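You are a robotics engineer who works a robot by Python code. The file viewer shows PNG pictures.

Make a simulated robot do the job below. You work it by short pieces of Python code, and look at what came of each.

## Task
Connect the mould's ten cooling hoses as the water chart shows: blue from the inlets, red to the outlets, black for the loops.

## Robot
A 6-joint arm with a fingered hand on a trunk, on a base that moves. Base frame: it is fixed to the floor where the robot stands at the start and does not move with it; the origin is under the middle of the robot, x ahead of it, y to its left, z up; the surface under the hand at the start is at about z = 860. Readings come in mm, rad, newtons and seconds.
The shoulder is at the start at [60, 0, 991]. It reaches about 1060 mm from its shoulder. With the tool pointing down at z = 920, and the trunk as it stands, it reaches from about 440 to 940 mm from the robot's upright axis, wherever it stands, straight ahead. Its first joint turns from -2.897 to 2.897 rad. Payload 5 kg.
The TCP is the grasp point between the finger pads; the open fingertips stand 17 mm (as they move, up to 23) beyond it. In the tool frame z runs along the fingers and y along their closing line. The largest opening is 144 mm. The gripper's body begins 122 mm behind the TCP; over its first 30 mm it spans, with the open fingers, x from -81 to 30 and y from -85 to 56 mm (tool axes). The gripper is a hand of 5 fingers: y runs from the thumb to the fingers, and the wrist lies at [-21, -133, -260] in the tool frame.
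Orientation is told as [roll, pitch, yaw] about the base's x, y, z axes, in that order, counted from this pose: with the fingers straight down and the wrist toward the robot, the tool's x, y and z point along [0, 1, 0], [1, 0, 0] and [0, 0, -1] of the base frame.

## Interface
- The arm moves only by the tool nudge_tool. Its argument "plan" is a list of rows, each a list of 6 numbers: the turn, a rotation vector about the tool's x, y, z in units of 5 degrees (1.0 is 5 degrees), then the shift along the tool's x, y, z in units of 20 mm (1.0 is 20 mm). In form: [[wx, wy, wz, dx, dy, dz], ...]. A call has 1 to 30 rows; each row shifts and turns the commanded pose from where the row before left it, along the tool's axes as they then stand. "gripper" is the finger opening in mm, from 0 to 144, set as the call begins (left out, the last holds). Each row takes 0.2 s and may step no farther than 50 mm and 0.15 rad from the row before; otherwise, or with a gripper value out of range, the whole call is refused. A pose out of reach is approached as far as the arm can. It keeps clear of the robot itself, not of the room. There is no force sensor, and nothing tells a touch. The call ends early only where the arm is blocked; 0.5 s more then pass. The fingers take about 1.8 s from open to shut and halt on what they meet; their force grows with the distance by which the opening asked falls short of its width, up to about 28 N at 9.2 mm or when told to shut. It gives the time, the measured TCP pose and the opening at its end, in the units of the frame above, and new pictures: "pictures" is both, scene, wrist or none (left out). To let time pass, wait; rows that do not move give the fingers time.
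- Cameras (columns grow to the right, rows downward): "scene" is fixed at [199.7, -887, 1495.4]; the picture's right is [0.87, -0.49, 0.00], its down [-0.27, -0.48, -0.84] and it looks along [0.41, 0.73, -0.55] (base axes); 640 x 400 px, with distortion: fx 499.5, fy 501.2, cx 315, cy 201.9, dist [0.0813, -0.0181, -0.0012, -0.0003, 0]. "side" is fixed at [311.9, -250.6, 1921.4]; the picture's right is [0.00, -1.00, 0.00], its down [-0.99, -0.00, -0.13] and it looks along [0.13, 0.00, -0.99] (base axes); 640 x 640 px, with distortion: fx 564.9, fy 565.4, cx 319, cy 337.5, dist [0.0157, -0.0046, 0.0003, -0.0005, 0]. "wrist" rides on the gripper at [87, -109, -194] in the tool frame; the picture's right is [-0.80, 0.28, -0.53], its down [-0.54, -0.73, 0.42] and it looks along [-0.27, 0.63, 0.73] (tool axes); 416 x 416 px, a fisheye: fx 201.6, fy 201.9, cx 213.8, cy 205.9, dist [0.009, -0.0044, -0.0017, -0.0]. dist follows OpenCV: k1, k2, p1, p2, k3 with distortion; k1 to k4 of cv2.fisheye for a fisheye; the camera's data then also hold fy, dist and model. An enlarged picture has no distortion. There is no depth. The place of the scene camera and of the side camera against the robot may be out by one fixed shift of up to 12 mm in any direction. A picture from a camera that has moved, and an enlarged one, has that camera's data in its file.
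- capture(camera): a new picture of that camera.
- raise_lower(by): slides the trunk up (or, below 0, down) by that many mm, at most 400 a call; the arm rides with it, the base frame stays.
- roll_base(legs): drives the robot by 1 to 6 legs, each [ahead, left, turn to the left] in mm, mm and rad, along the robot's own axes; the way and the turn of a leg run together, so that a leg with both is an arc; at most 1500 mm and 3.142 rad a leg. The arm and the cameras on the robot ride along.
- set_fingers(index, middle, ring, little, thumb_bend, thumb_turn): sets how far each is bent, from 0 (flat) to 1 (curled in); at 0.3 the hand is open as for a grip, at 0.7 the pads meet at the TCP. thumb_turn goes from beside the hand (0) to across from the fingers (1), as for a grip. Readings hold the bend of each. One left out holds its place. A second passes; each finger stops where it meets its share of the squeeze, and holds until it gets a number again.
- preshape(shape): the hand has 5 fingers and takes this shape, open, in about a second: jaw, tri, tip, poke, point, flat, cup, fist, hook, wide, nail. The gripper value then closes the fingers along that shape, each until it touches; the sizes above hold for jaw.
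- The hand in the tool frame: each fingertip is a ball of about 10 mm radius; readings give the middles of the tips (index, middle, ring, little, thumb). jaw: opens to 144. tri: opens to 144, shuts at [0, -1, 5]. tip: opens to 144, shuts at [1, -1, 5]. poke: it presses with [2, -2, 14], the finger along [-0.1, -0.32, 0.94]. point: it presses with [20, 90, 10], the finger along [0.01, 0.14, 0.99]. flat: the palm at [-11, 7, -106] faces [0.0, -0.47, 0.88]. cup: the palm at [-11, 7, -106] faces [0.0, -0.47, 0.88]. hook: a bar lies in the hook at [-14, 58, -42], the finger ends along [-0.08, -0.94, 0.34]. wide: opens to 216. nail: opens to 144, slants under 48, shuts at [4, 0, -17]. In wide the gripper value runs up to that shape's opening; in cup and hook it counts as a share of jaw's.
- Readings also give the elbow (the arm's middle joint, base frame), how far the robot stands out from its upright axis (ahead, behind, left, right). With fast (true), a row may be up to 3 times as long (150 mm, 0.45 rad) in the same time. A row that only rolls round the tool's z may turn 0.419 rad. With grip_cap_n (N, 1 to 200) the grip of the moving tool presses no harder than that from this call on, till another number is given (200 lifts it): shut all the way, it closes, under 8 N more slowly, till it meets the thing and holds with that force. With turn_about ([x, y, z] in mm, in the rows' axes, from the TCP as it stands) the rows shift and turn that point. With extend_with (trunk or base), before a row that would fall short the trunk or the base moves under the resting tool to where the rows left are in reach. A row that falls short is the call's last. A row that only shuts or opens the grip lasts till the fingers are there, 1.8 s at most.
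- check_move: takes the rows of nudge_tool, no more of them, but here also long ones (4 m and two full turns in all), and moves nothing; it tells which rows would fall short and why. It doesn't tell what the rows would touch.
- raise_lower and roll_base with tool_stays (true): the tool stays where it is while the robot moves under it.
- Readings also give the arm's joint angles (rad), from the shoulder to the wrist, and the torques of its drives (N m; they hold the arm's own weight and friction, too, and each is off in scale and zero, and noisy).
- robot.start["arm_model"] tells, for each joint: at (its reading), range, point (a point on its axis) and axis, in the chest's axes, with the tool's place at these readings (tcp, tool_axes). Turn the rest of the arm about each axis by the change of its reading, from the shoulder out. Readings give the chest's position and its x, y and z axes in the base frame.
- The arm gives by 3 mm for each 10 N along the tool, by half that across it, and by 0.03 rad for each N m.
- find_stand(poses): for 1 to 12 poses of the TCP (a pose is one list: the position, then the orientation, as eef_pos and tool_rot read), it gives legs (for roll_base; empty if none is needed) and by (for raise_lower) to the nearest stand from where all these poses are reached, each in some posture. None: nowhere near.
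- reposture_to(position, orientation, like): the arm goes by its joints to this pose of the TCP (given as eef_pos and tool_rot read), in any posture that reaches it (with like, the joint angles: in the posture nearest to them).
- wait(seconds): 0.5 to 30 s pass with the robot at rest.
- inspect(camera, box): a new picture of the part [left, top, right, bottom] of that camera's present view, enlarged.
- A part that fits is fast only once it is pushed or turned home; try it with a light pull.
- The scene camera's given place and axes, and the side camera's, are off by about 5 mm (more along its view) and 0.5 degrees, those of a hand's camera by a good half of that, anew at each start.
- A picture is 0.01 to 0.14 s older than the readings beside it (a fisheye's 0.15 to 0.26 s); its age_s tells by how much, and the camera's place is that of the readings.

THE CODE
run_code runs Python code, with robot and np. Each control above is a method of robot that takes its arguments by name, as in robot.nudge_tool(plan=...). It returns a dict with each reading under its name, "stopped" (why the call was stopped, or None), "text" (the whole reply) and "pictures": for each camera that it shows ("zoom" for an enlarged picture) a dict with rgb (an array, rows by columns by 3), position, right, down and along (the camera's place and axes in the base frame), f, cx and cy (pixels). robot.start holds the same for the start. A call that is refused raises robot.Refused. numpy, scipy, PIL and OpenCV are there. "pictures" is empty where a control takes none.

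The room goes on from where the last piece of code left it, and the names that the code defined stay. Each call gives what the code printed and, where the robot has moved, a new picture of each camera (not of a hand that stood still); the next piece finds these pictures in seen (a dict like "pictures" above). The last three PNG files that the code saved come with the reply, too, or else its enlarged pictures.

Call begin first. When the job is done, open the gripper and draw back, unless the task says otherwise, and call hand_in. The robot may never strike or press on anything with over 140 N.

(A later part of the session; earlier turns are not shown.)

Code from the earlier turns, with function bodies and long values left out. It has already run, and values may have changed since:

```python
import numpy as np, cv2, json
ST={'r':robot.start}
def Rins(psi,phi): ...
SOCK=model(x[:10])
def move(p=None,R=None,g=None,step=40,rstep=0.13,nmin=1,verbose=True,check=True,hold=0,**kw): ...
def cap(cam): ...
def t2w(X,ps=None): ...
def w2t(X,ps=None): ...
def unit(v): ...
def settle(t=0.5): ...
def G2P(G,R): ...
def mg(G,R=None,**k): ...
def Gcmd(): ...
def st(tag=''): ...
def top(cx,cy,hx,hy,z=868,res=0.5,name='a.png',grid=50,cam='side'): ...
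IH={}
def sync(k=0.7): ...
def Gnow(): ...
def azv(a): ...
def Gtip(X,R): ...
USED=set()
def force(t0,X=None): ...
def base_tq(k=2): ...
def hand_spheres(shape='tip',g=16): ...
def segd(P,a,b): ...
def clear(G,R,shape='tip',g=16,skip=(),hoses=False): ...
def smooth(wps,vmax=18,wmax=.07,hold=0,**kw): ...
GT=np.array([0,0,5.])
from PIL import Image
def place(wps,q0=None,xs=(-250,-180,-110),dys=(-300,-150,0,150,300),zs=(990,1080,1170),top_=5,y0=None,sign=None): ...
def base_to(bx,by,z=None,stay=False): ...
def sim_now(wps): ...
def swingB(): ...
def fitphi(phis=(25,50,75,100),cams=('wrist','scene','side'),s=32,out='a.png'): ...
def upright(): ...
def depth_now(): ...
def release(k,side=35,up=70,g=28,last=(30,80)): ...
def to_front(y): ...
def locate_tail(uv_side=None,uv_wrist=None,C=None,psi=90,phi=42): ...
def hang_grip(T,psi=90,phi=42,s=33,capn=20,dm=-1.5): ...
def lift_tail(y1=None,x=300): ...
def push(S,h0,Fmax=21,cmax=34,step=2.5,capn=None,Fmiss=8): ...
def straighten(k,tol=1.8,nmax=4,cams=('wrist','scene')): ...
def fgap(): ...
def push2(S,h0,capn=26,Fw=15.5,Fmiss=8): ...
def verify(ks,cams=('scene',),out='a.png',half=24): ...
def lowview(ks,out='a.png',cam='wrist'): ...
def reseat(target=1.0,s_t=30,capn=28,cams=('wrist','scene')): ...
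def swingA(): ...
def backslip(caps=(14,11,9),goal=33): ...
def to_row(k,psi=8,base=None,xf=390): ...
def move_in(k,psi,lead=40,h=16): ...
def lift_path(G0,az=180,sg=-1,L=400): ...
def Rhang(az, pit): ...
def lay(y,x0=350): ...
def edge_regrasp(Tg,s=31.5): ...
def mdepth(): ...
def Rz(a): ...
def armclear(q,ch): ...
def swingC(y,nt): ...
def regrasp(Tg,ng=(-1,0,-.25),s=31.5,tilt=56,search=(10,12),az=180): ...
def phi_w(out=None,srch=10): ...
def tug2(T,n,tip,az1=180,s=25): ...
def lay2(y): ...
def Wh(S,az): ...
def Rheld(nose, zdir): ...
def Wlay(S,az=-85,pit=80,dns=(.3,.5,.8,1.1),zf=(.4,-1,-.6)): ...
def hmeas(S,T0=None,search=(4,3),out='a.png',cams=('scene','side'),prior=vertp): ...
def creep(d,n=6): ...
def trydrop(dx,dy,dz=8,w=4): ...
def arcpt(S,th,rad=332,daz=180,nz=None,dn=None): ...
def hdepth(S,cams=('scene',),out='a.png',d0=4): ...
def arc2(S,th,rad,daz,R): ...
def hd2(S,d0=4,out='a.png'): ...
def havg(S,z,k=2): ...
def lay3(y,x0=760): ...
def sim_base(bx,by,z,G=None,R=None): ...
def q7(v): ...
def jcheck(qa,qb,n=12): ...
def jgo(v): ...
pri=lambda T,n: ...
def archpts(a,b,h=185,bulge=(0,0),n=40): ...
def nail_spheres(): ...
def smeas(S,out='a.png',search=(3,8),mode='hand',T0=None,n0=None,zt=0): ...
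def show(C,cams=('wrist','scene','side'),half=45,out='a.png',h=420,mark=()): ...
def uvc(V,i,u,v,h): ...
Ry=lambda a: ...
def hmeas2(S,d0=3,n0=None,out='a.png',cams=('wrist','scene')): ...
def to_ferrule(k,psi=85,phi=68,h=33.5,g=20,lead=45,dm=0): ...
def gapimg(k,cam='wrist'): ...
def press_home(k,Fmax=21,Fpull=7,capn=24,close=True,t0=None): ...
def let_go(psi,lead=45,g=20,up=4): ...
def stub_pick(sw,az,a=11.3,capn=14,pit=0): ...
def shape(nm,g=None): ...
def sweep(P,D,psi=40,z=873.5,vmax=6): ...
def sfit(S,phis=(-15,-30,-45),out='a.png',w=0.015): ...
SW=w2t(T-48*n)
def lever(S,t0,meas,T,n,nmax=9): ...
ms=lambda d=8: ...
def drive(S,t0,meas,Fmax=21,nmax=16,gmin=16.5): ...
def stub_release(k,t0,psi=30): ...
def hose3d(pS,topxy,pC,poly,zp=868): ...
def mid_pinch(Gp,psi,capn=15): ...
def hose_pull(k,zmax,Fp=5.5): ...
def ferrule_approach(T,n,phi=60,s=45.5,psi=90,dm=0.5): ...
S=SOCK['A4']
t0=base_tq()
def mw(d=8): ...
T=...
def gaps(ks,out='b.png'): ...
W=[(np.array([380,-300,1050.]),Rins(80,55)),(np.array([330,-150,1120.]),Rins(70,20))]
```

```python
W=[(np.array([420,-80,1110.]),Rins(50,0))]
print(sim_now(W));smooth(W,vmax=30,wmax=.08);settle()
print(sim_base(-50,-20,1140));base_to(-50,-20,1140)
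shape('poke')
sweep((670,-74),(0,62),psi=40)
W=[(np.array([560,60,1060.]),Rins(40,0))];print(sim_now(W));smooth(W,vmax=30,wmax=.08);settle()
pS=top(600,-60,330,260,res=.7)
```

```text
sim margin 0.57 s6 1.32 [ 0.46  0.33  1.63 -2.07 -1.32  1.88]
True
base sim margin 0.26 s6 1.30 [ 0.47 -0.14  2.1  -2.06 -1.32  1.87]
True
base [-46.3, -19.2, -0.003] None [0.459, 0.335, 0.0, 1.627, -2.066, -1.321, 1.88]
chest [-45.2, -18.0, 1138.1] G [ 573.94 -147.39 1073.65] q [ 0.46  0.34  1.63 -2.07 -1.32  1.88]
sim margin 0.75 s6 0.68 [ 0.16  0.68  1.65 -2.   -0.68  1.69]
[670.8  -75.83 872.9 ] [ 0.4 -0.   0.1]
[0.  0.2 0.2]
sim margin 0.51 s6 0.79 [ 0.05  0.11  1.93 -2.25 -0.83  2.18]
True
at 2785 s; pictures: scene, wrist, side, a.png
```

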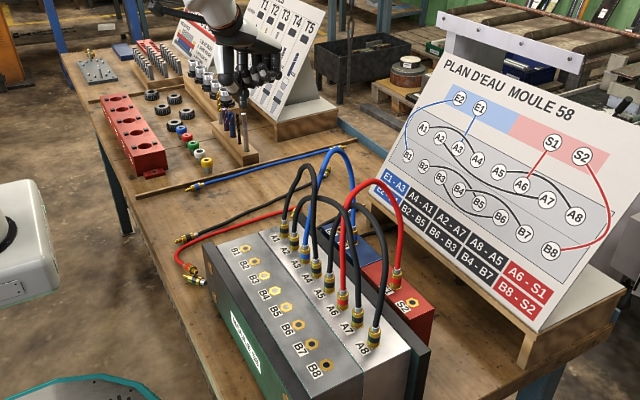

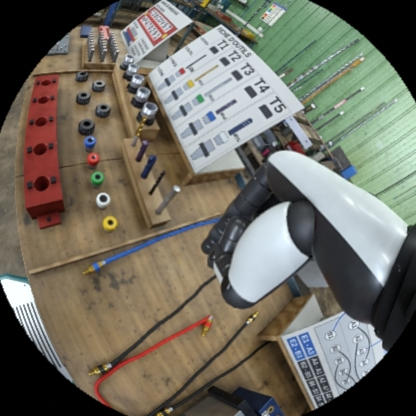

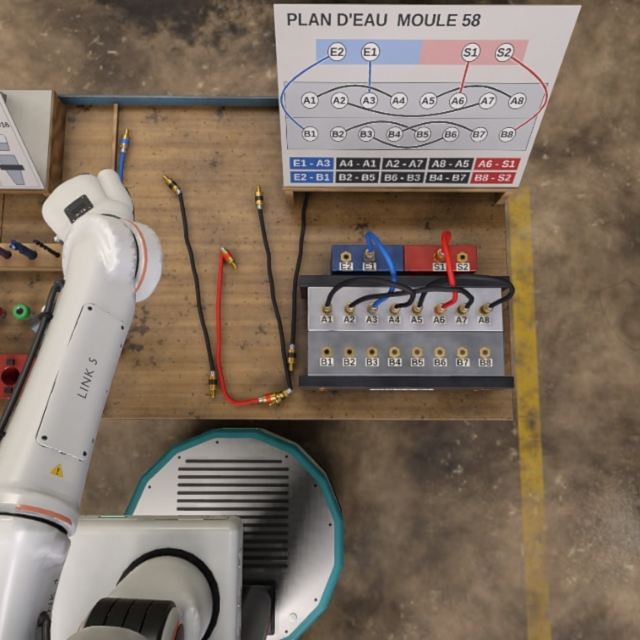

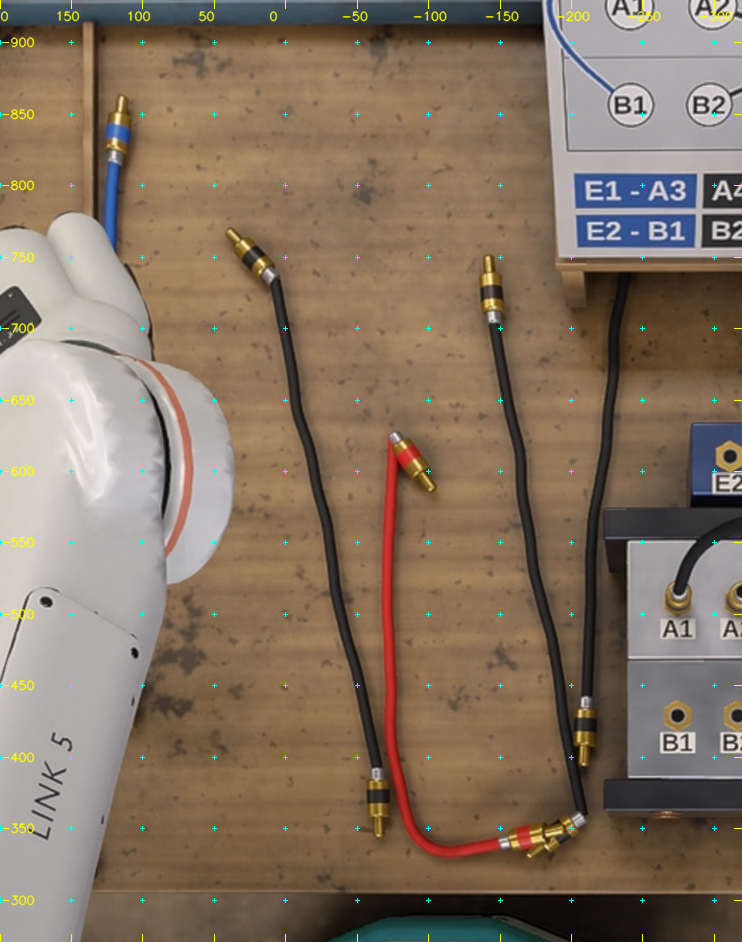

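```python
def sweep_path(Ps,psi=40,z=873.5,vmax=5,back=None):
    Ps=np.array(Ps,float);P=Ps[0];R=Rins(psi,0);W=[([P[0],P[1],950],R),([P[0],P[1],882],R)];assert sim_now(W+[([Ps[-1][0],Ps[-1][1],863],R)]);smooth(W,vmax=25,wmax=.08);settle();sync()
    t0=base_tq();mg(Gcmd()+(np.array([P[0],P[1],z])-t2w(ST['r']['fingertips'][0])),verbose=False,step=4,hold=1);print(t2w(ST['r']['fingertips'][0]),np.round(force(t0,Gnow()),1))
    G0=Gcmd();smooth([(G0+np.r_[p-P,0],None) for p in Ps[1:]],vmax=vmax);print(np.round(force(t0,Gnow()),1));D=Ps[-1]-Ps[-2]
    mg(Gcmd()+np.r_[-5*unit([D[0],D[1],0])[:2],70],verbose=False,step=15)
sweep_path([(570,-90),(588,-91),(594,-100),(604,-109),(618,-113),(634,-111),(642,-107)])
W=[(np.array([560,40,1040.]),Rins(40,0))];print(sim_now(W));smooth(W,vmax=30,wmax=.08);settle()
pS=top(630,-70,110,110,res=.3)
```

```text
sim margin 0.58 s6 0.76 [ 0.34  0.68  1.65 -1.98 -0.8   1.59]
[570.93 -91.21 874.5 ] [ 1.  -0.3 -0.8]
[-0.2  1.2 -3.8]
sim margin 0.53 s6 0.82 [ 0.09  0.13  1.96 -2.2  -0.82  2.08]
True
at 2800 s; pictures: scene, wrist, side, a.png
```

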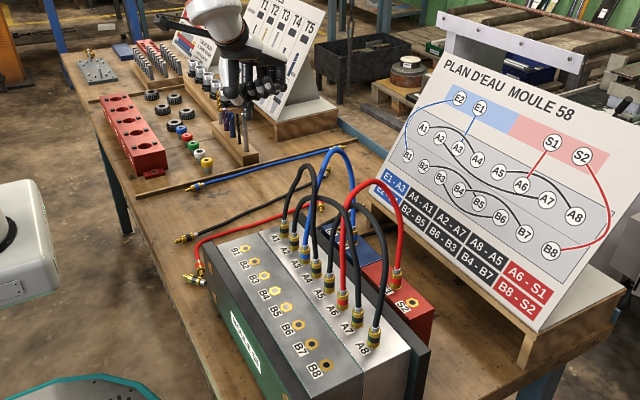

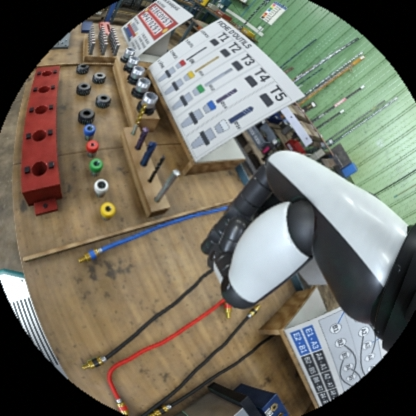

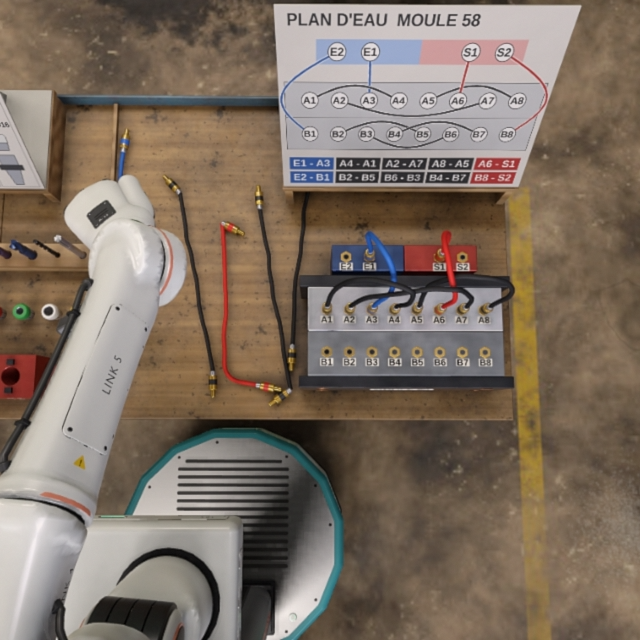

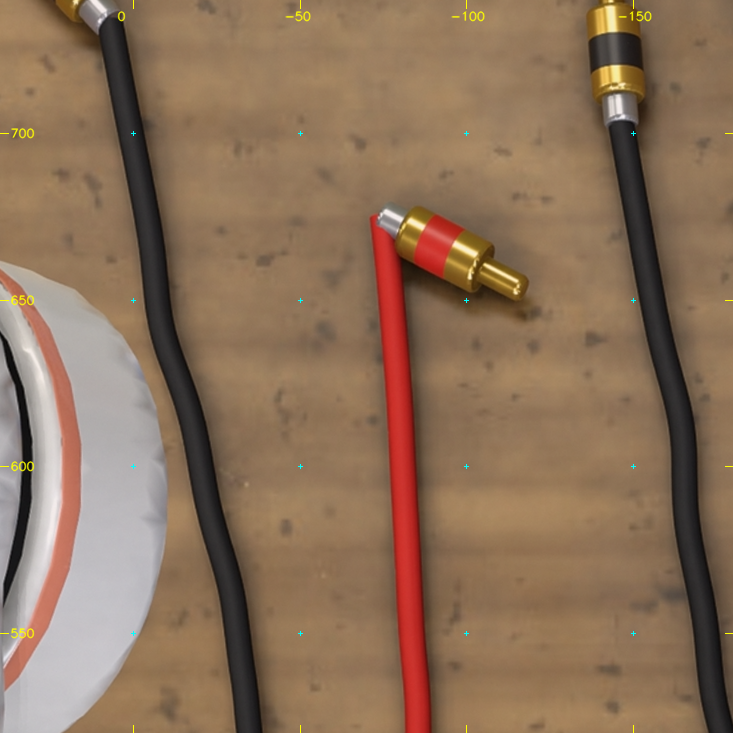

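```python
shape('nail',22)
V=stub_pick((676,-74.5),5.5,a=48,pit=3)
```

```text
sim margin 0.65 s6 0.98 [ 0.29  0.94  1.24 -2.06 -1.5   1.3 ]
[{'table': 84, 'chart': 119, 'stand': 119}, {'table': 14, 'chart': 92, 'stand': 95}]
down 8.5 [628.53 -78.44 870.72] [ 0.35 -0.74  5.6 ]
closed w 2.2 lifted w 0.0
gap 21.827963716297493
gap 19.302590499723085
at 2821 s; pictures: scene, wrist, side, b.png
```

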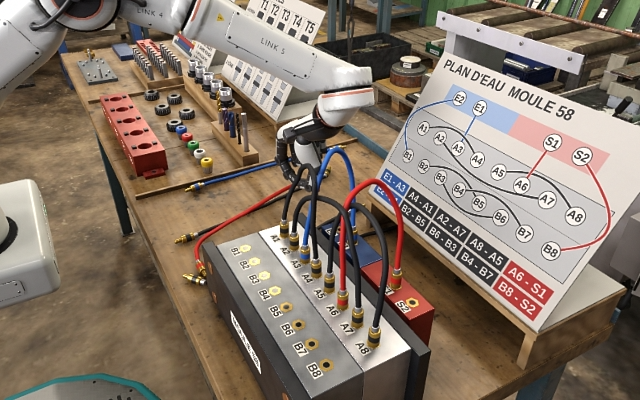

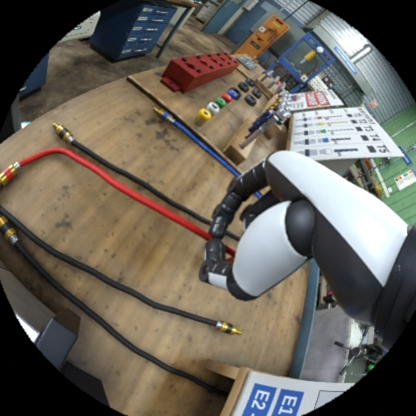

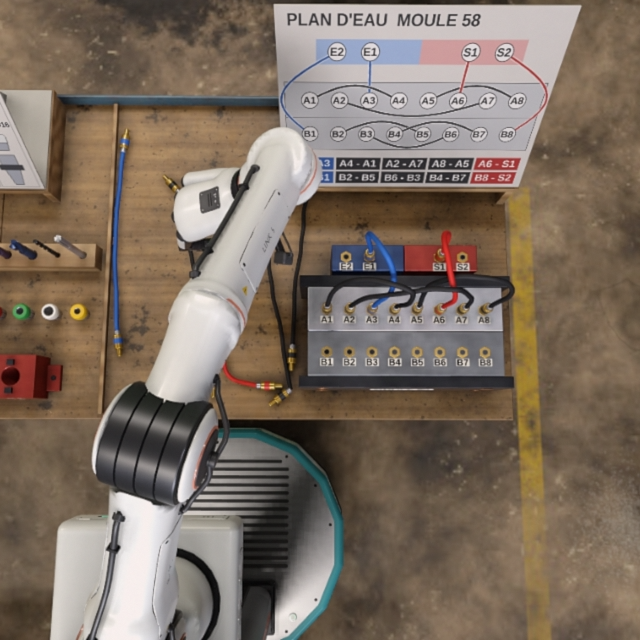

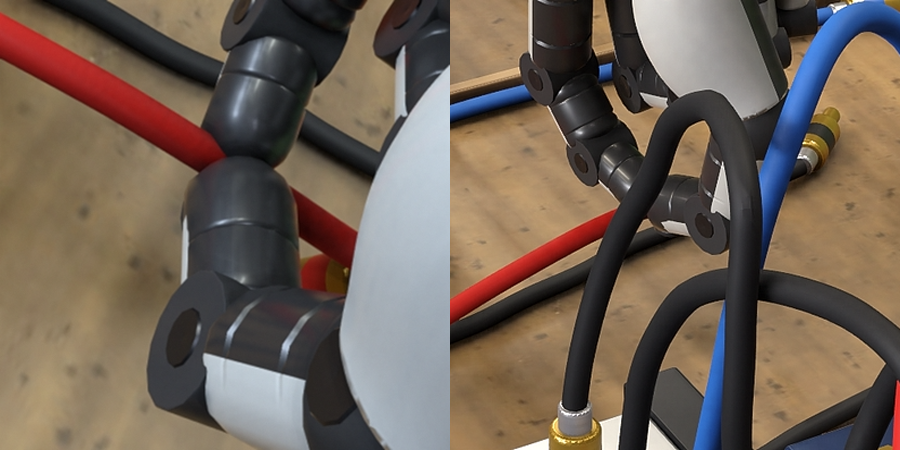

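```python
G=Gcmd();print(G)
W=[(np.array([655,-50,945.]),None)];assert sim_now(W);smooth(W,vmax=8);settle(1)
V=show([700,-47,915],cams=('wrist','scene'),half=60,h=450,out='b.png')
W=[(np.array([655,-50,925.]),None),(np.array([648,-57,905.]),None),(np.array([632,-73,882.]),None),(np.array([629,-75,877.]),None)];assert sim_now(W);smooth(W,vmax=5);settle(.5)
V=show([690,-65,870],cams=('wrist','scene'),half=60,h=450,out='c.png')
move(g=22,verbose=False,hold=4,grip_cap_n=200)
W=[(Gcmd()+[0,0,60],None),(np.array([560,40,1040.]),Rins(55,0))];assert sim_now(W);smooth(W,vmax=20,wmax=.08);settle()
pS=top(630,-70,110,110,res=.3)
```

```text
[620.26 -79.87 938.  ]
sim margin 0.78 s6 1.64 [ 0.24  0.89  1.13 -2.01 -1.64  1.49]
sim margin 0.78 s6 1.51 [ 0.28  0.93  1.24 -2.06 -1.51  1.32]
sim margin 0.66 s6 0.98 [ 0.13  0.26  1.88 -2.08 -0.98  1.81]
at 2840 s; pictures: scene, wrist, side, b.png, c.png, a.png
```

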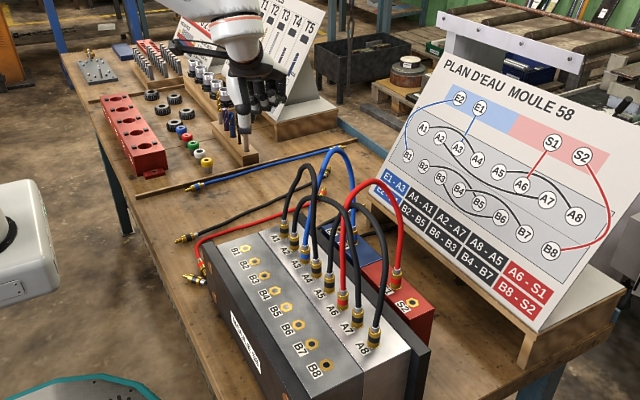

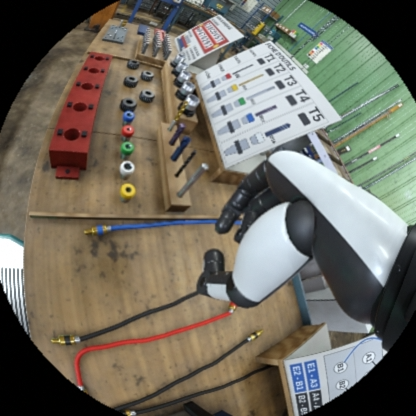

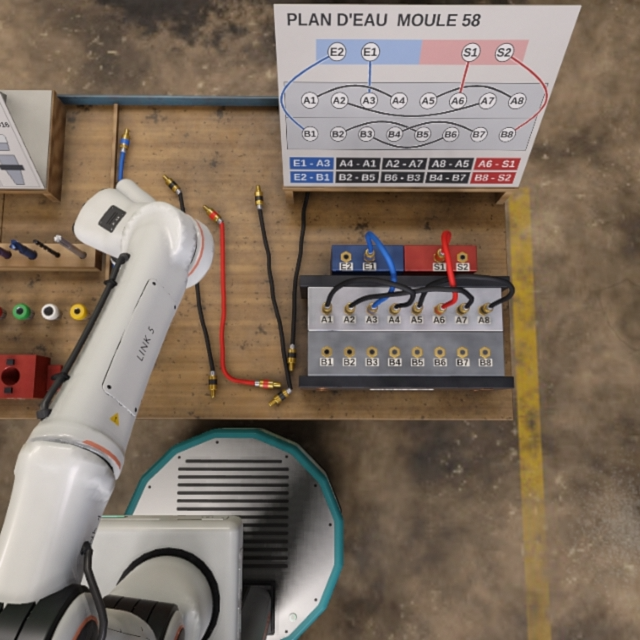

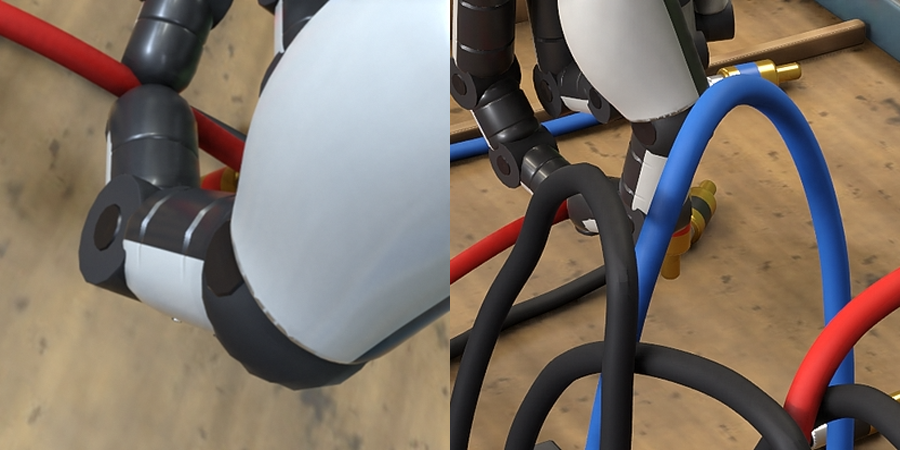

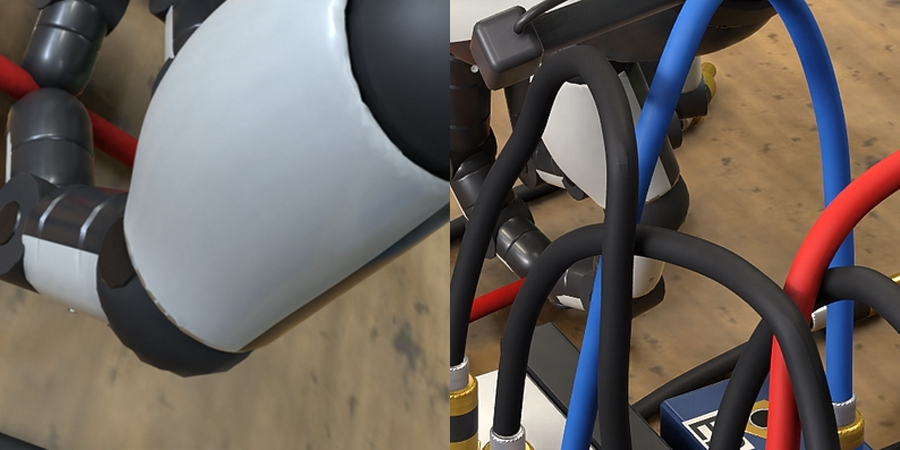

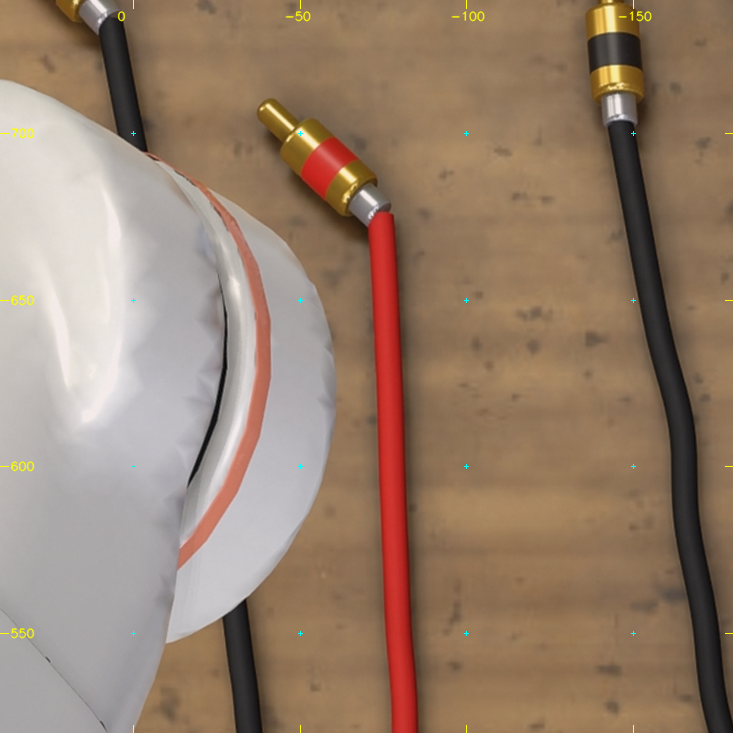

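```python
V=stub_pick((675,-74.3),3,pit=5)
```

```text
sim margin 0.78 s6 1.13 [ 0.28  1.    1.13 -2.04 -1.49  1.35]
[{'table': 84, 'chart': 101, 'stand': 101}, {'table': 14, 'chart': 72, 'stand': 77}]
down 7 [665.09 -74.84 870.97] [0.02 3.54 7.72]
closed w 3.3 lifted w 0.4
gap 22.63139412409231
gap 23.649735727910365
at 2857 s; pictures: scene, wrist, side, b.png
```

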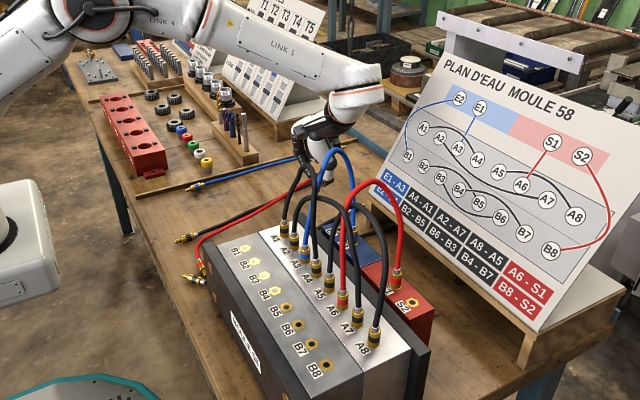

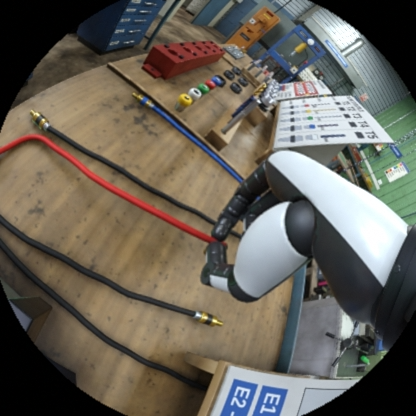

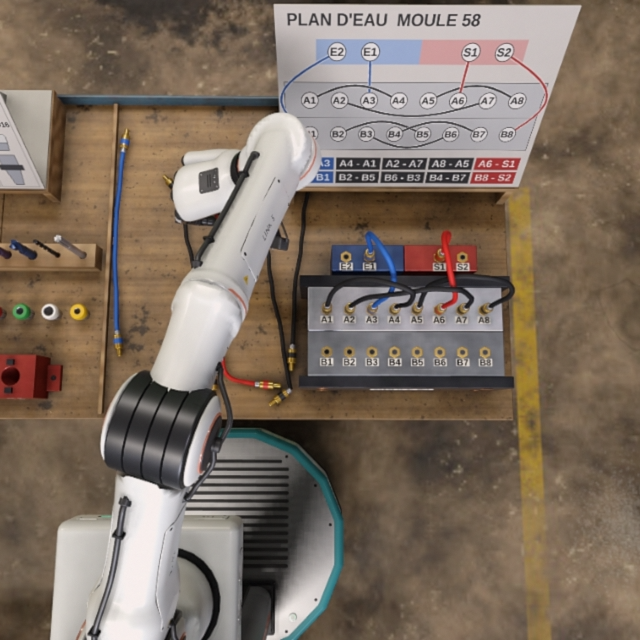

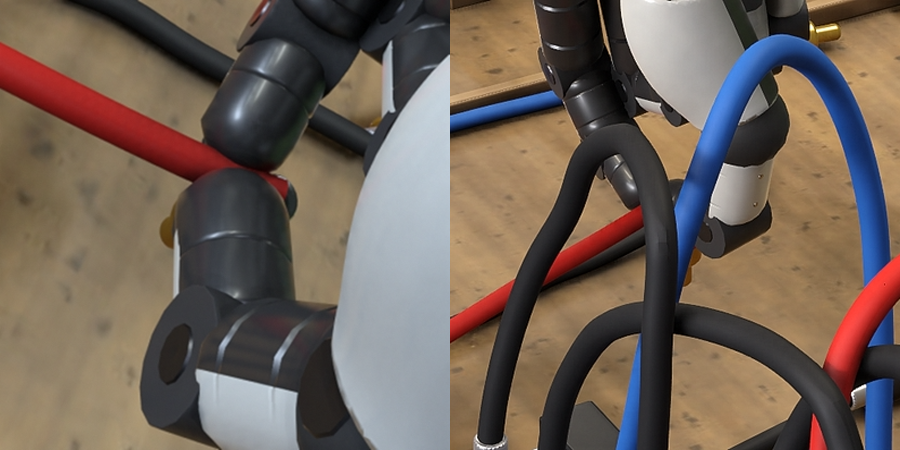

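```python
print(SW,IH['T'],IH['n'],GT)
def clrA(G,R,shp='tip',g=10):
    H=hand_spheres(shp,g);P=H[:,:3]@R.T+G2P(G,R);r=H[:,3];o={}
    for k in USED:
        d=segd(P,SOCK[k]+[0,0,34],SOCK[k]+[0,0,150])-4-r;i=d.argmin();o[k]=(round(d[i]),round(P[i,2]-971))
    return dict(sorted(o.items(),key=lambda a:a[1])[:3])
S=SOCK['B8']
for ps in (-10,0,10,20,30,45,60):
    for ph in (-10,0):
        R=Rins(ps,ph);G=S+[0,0,36]+9*azv(ps+90)+3*azv(ps+180)
        print(ps,ph,clear(G,R,'tip',10),clrA(G,R))
```

```text
[ -3.48   0.9  -14.13] [-21.46   0.9   30.38] [-0.37  0.    0.93] [  4.   0. -17.]
-10 -10 {'mould': 1, 'A8': 24, 'A7': 38} {'A8': (2, 115), 'A7': (27, 115), 'A6': (63, 115)}
-10 0 {'mould': 2, 'A8': 23, 'A7': 35} {'A8': (2, 114), 'A7': (14, 114), 'A6': (50, 114)}
0 -10 {'mould': 1, 'A8': 25, 'A7': 34} {'A8': (3, 115), 'A7': (19, 115), 'A6': (55, 115)}
0 0 {'mould': 2, 'A8': 26, 'A7': 32} {'A8': (4, 117), 'A7': (9, 114), 'A6': (41, 114)}
10 -10 {'mould': 1, 'A8': 24, 'A7': 32} {'A8': (3, 113), 'A7': (13, 115), 'A6': (47, 115)}
10 0 {'mould': 2, 'A8': 27, 'A7': 31} {'A8': (1, 117), 'A7': (8, 114), 'A6': (35, 114)}
20 -10 {'mould': 1, 'A8': 22, 'A7': 32} {'A8': (-2, 113), 'A7': (11, 115), 'A6': (40, 115)}
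20 0 {'mould': 2, 'A8': 25, 'A7': 32} {'A8': (4, 117), 'A7': (12, 114), 'A6': (31, 114)}
30 -10 {'mould': 1, 'A8': 21, 'A7': 33} {'A8': (-1, 113), 'A7': (13, 115), 'A6': (36, 115)}
30 0 {'mould': 2, 'A8': 26, 'A7': 35} {'A8': (-1, 122), 'A7': (12, 117), 'A6': (31, 114)}
45 -10 {'mould': 1, 'A8': 16, 'A7': 29} {'A8': (-12, 113), 'A7': (8, 113), 'A6': (35, 115)}
45 0 {'mould': 2, 'A8': 25, 'A7': 33} {'A8': (-1, 122), 'A7': (12, 117), 'A6': (36, 117)}
60 -10 {'mould': 1, 'A8': 16, 'A7': 28} {'A8': (-6, 118), 'A7': (7, 113), 'A6': (32, 113)}
60 0 {'mould': 2, 'A8': 26, 'A7': 34} {'A8': (-12, 131), 'A7': (7, 122), 'A6': (34, 117)}
at 2857 s; pictures: none, as the robot has not moved
```

```python
R30=Rins(30,-10)
Gs=Gtip(S+[0,35,25],R30);print(Gs)
Wc=[(np.array([660,-75,1000.]),Rins(82,0)),(np.array([560,-110,1080.]),Rins(52,-3)),(np.array([420,-170,1090.]),Rins(35,-8)),(np.array([390,-330,1075.]),R30),(Gs,R30),(Gtip(S+[0,0,-14],R30),R30)]
print(sim_now(Wc[:2]));print(sim_now(Wc[:3]));print(sim_now(Wc))
res=place(Wc[2:],xs=(-260,-200,-140),dys=(-300,-200,-100,0,100),zs=(1080,1140,1175),top_=8)
for w in Wc: print(clear(*w,'tip',10),clrA(*w))
```

```text
[ 408.67 -489.5  1047.45]
sim margin 0.73 s6 1.32 [ 0.42  0.33  1.68 -2.05 -1.32  1.88]
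True
sim margin 0.44 s6 1.31 [ 0.69  0.04  2.04 -2.03 -1.33  1.91]
True
sim margin 0.44 s6 1.31 [ 1.11  0.89  0.98 -1.94 -1.82  2.01]
True
  0.69 base(-260,-270,1175) m0.69 s6 0.90 [ 0.04  0.38  1.69 -2.18 -0.86  2.28] [ 0.62  0.75  1.32 -2.03 -1.25  2.02]
  0.66 base(-200,-170,1175) m0.66 s6 1.03 [ 0.25  0.26  1.85 -2.09 -0.97  2.09] [ 0.8   0.81  1.22 -2.01 -1.42  1.98]
  0.63 base(-260,-270,1140) m0.63 s6 0.97 [ 0.04  0.34  1.65 -2.21 -0.93  2.38] [ 0.62  0.71  1.3  -2.03 -1.31  2.09]
  0.62 base(-200,-170,1140) m0.62 s6 1.10 [ 0.25  0.22  1.81 -2.11 -1.04  2.18] [ 0.8   0.77  1.19 -2.   -1.48  2.05]
  0.62 base(-200,-270,1175) m0.62 s6 0.87 [ 0.05  0.22  1.9  -2.14 -0.82  2.2 ] [ 0.68  0.62  1.54 -2.02 -1.22  1.89]
  0.61 base(-140,-70,1175) m0.61 s6 1.20 [ 0.48  0.21  1.92 -2.04 -1.13  1.94] [ 0.96  0.94  0.98 -1.98 -1.64  2.02]
  0.60 base(-260,-170,1175) m0.60 s6 1.06 [ 0.22  0.41  1.64 -2.12 -1.    2.18] [ 0.74  0.96  0.95 -2.01 -1.49  2.13]
  0.57 base(-200,-270,1140) m0.57 s6 0.94 [ 0.05  0.18  1.86 -2.19 -0.89  2.31] [ 0.68  0.58  1.51 -2.02 -1.28  1.97]
{'table': 106, 'chart': 109, 'stand': 113} {'A1': (113, 208), 'E1': (142, 272), 'A2': (143, 208)}
{'mould': 122, 'A1': 154, 'chart': 165} {'A1': (106, 197), 'A2': (140, 295), 'E1': (163, 279)}
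{'mould': 94, 'A1': 118, 'A2': 137} {'A1': (42, 155), 'A2': (78, 158), 'A3': (115, 171)}
{'mould': 69, 'A2': 84, 'A3': 87} {'A3': (20, 160), 'A4': (22, 167), 'A2': (30, 159)}
{'mould': 41, 'A6': 56, 'A7': 56} {'A8': (-5, 158), 'A7': (1, 154), 'A6': (14, 153)}
{'mould': 2, 'A8': 22, 'A7': 32} {'A8': (-2, 115), 'A7': (12, 114), 'A6': (31, 116)}
at 2857 s; pictures: none, as the robot has not moved
```

```python
W=[(np.array([655,-75,1000.]),Rins(82,0)),(np.array([590,-70,1120.]),Rins(70,0)),(np.array([520,-90,1205.]),Rins(55,-3))]
assert sim_now(W);smooth(W,vmax=14,wmax=.05);settle(1);print(fgap())
V=show(Gnow()+[0,0,-20],cams=('wrist','scene'),half=45,h=450,out='b.png')
```

```text
sim margin 0.55 s6 1.57 [ 0.41  0.15  1.6  -2.   -1.61  2.13]
21.122736565132843
at 2864 s; pictures: scene, wrist, side, b.png
```

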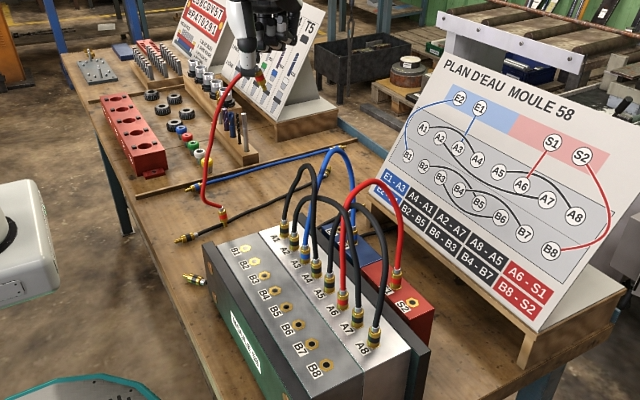

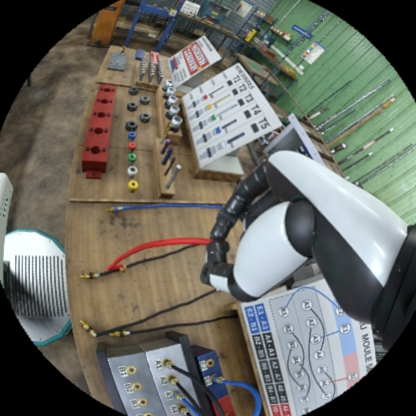

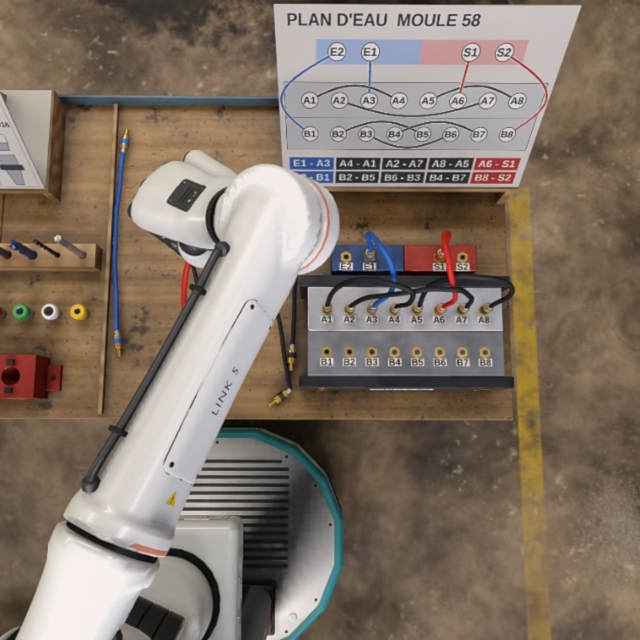

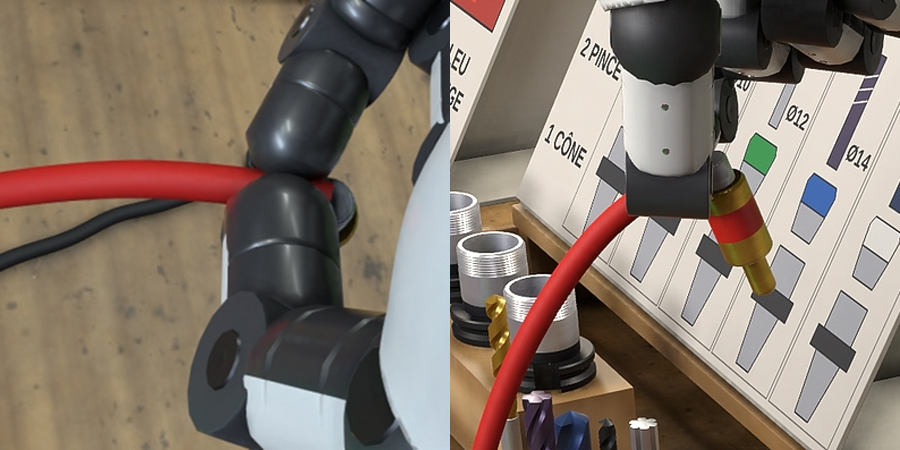

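```python
W=[(np.array([520,-90,1205.]),Rins(35,-8))];assert sim_now(W);smooth(W,vmax=14,wmax=.05)
base_to(-200,-250,1175)
T,n=sfit(S)
SW=w2t(T-48*n);print(SW)
```

```text
sim margin 0.47 s6 1.41 [ 0.43  0.07  1.71 -2.07 -1.41  2.35]
base [-201.3, -248.5, 0.005] None [0.433, 0.075, 0.0, 1.702, -2.061, -1.424, 2.353]
chest [-199.8, -249.5, 1172.7] G [ 365.11 -320.99 1239.98] q [ 0.43  0.07  1.7  -2.06 -1.42  2.35]
tip-S [-28.6 206.9 222.9] top leans [-0.32  0.07] [0.5] swivel tool [ -6.4   1.4 -17.9] phi -22.6 gap 21.1
[ -6.41   1.43 -17.85]
at 2871 s; pictures: scene, wrist, side, a.png
```

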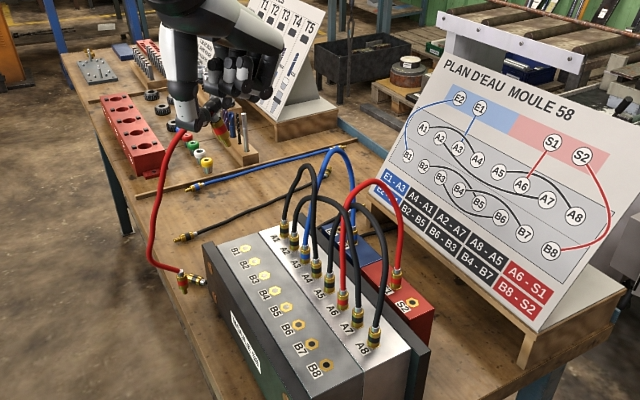

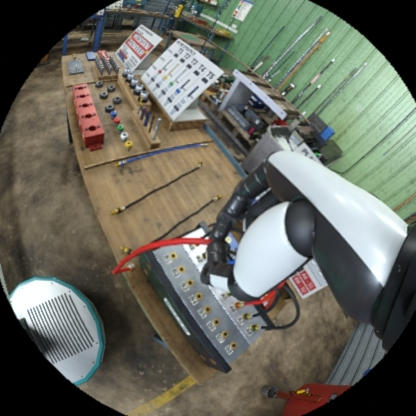

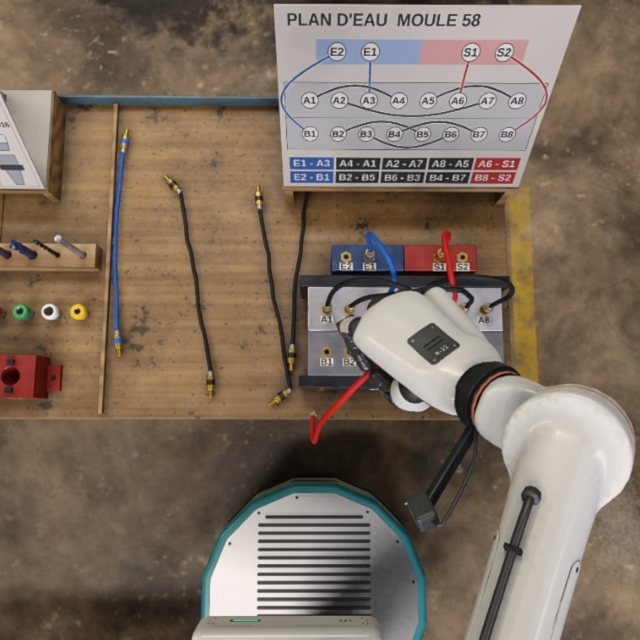

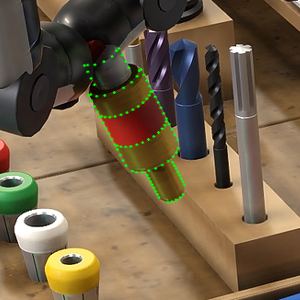

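```python
R15=Rins(18,-10);Gs=Gtip(S+[0,20,28],R15)
W=[(np.array([365,-330,1295.]),R15),(np.array([440,-365,1295.]),R15)]
W2=[(np.array([432,-420,1200.]),R15),(np.array([412,-470,1110.]),R15),(Gs,R15)]
assert sim_now(W+W2);print([clrA(*w) for w in W2]);smooth(W,vmax=14,wmax=.05);settle(1)
Image.fromarray(cap('scene')['rgb']).save('b.png')
smooth(W2,vmax=10,wmax=.05);settle(1)
T,n=sfit(S)
SW=w2t(T-48*n);print(SW)
```

```text
sim margin 0.29 s6 1.09 [ 0.69  0.47  1.67 -2.04 -1.09  2.01]
[{'A5': (55, 197), 'A4': (61, 198), 'A6': (69, 197)}, {'A7': (16, 163), 'A6': (22, 162), 'A8': (27, 163)}, {'A8': (8, 152), 'A7': (13, 152), 'A6': (27, 154)}]
tip-S [-2.9 25.1 23.9] top leans [-0.2  0.1] [0.57] swivel tool [ -3.8   0.9 -14. ] phi -19.3 gap 21.8
[ -3.78   0.92 -14.01]
at 2888 s; pictures: scene, wrist, side, b.png, a.png
```

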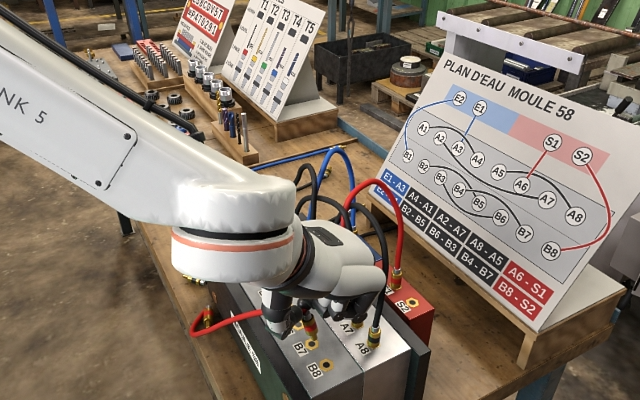

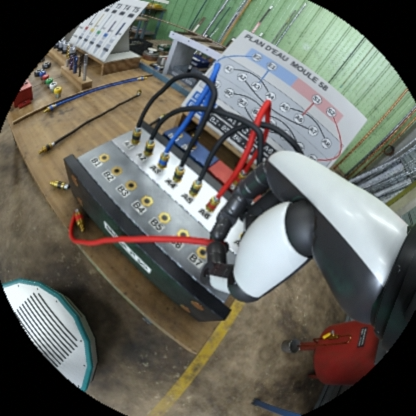

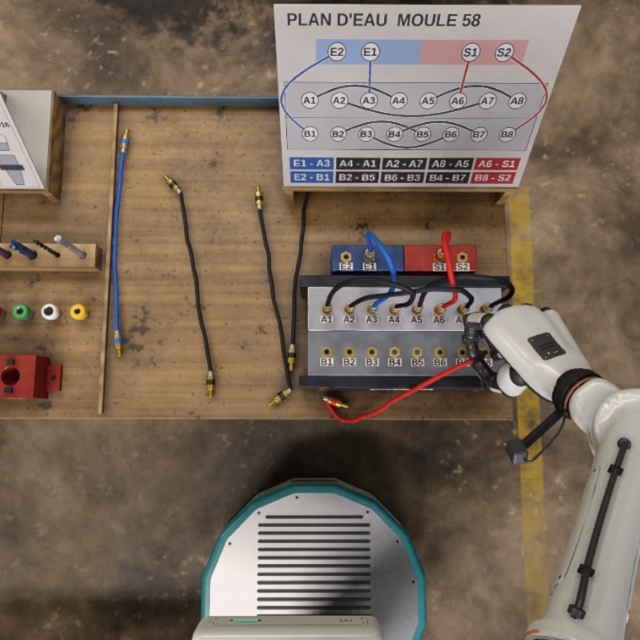

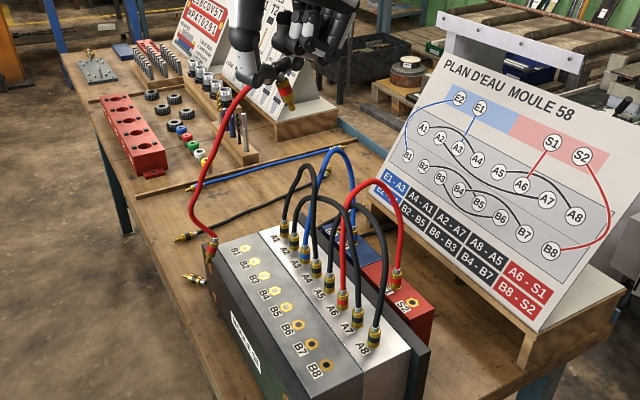

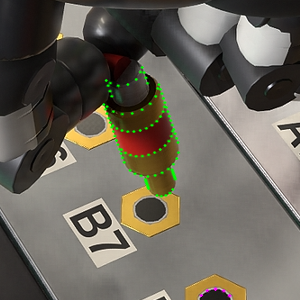

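```python
creep(S+[0,0,8]-T,n=8);settle(.8);T,n=smeas(S)
creep(S+[0,0,2.5]-T,n=4);settle(.8);T,n=smeas(S)
V=show(S+[0,0,18],cams=('wrist','scene'),half=40,h=450,out='b.png');print(Gnow()-S)
```

```text
tip-S [-0.1  0.1  8.6] top leans [-0.21  0.09] [0.43] swivel tool [ -4.7   1.5 -15.2] phi -18.7 gap 21.8
tip-S [-1.2  0.6  1.9] top leans [-0.19  0.07] [0.51] swivel tool [ -4.9   1.6 -15.1] phi -17.3 gap 21.8
[-16.02  11.34  52.17]
at 2893 s; pictures: scene, wrist, side, a.png, b.png
```

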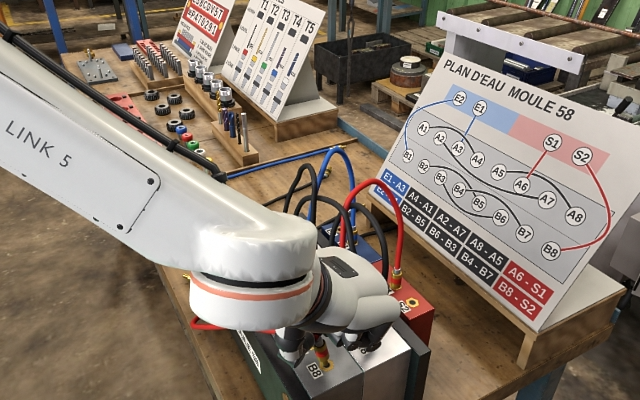

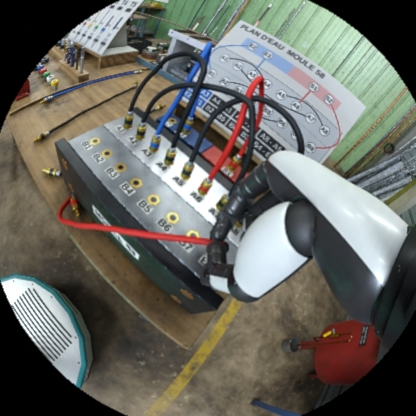

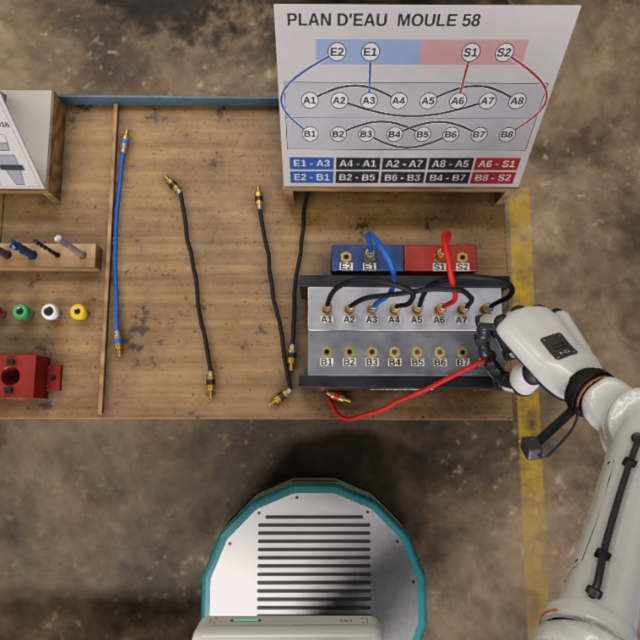

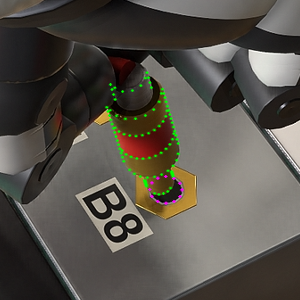

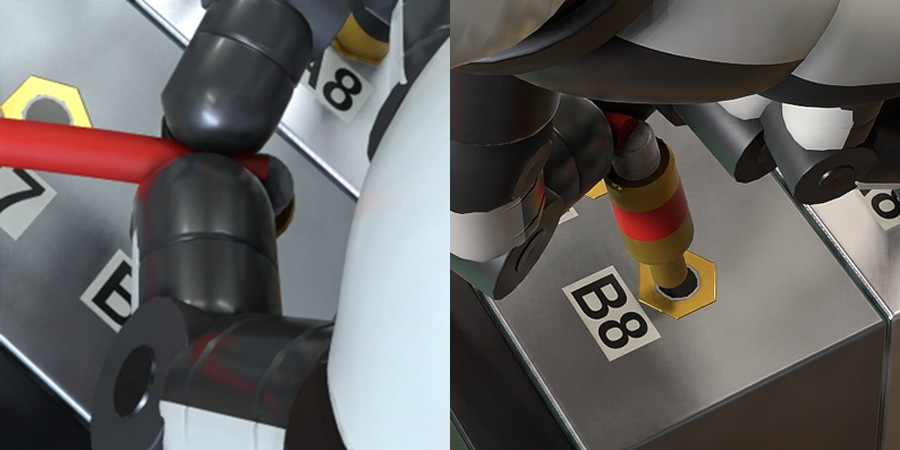

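```python
creep([1.0,-.5,0],n=2);settle(.5);t0=base_tq()
creep([0,0,-4.8],n=4);settle(.6);print(np.round(force(t0),1))
T,n=smeas(S,mode='hole',search=(3,8),T0=S+[0,0,-3])
V=show(S+[0,0,14],cams=('scene',),half=30,h=500,out='b.png');print(Gnow()-S)
```

```text
[ 0.4 -0.  -0.1]
tip-S [ 0.3 -0.1 -3.2] top leans [-0.17  0.07] [0.49] swivel tool [ -5.1   3.3 -15.8] phi -16.9 gap 21.8
[-15.51  10.21  46.68]
at 2896 s; pictures: scene, wrist, side, a.png, b.png
```

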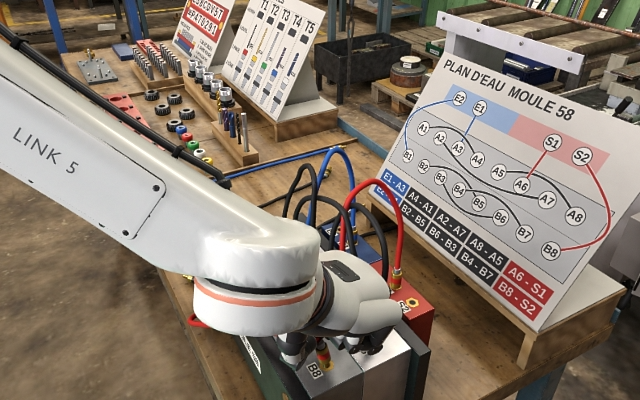

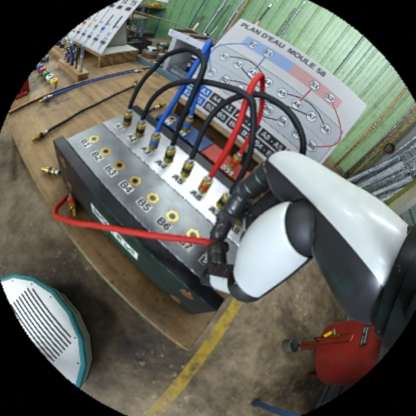

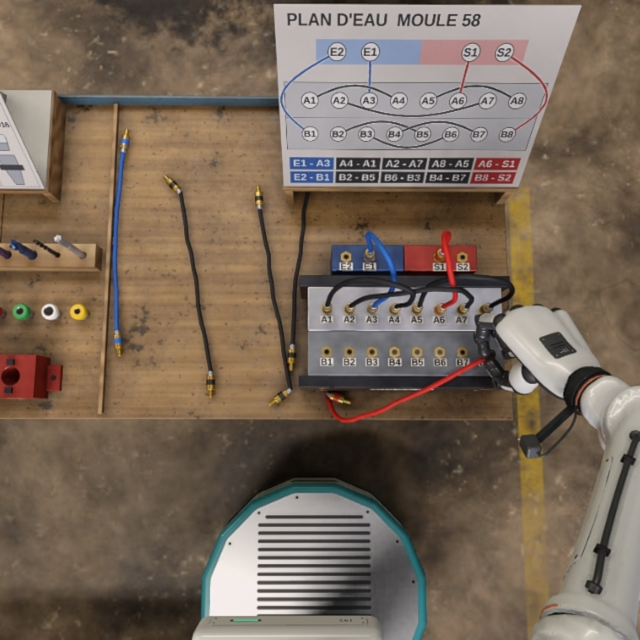

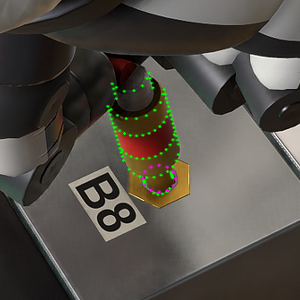

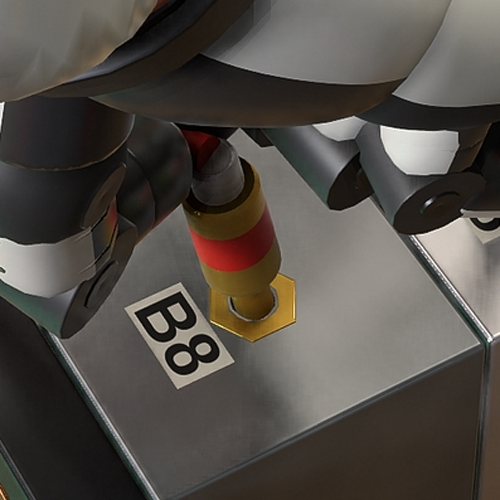

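```python
T,n=lever(S,t0,lambda:smeas(S,mode='hole',search=(3,8),T0=S+[0,0,-4]),T,n)
V=show(S+[0,0,14],cams=('wrist','scene'),half=35,h=450,out='b.png');print(Gnow()-S)
```

```text
F [-1.   1.3  2.1] G [-9.5  8.8 44.7] tip-S [ 0.1  0.1 -3.3] top leans [-0.1  -0.04] [0.49] swivel tool [ -7.5  -0.6 -17.7] phi -9.8 gap 22.3
F [-1.3  0.7  3.4] G [-7.1 12.6 43.4] tip-S [ 0.  -0.1 -3.6] top leans [-0.01  0.05] [0.49] swivel tool [ -5.5   1.3 -19.8] phi -13.1 gap 20.1
F [-1.6  1.8  3.5] G [-6.4 12.1 43.6] tip-S [ 0.  -0.1 -3.7] top leans [0.01 0.03] [0.49] swivel tool [ -6.1   1.3 -19.7] phi -11.7 gap 20.1
F [-1.7  1.5  3.9] G [-7.1 10.9 42.5] tip-S [ 0.   0.  -3.6] top leans [-0.01 -0.03] [0.47] swivel tool [ -7.2   0.5 -21.1] phi -8.9 gap 20.1
F [-1.5  1.6  5.4] G [-7.1 11.1 42.2] tip-S [ 0.1  0.  -3.6] top leans [-0.02 -0.02] [0.47] swivel tool [ -7.1   0.5 -21.4] phi -9.2 gap 20.1
F [-0.8  1.1  3.2] G [-5.7 11.8 39.5] tip-S [-0.2 -0.4 -8.2] top leans [0.04 0.06] [0.42] swivel tool [ -5.2   2.1 -19.1] phi -12.5 gap 20.1
F [-1.3  2.1  5.3] G [-7.5 11.2 38.1] tip-S [-0.  -0.2 -8.8] top leans [0.01 0.03] [0.4] swivel tool [ -5.8   2.4 -20.1] phi -11.4 gap 20.1
[-7.51 11.19 38.13]
at 2907 s; pictures: scene, wrist, side, a.png, b.png
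```

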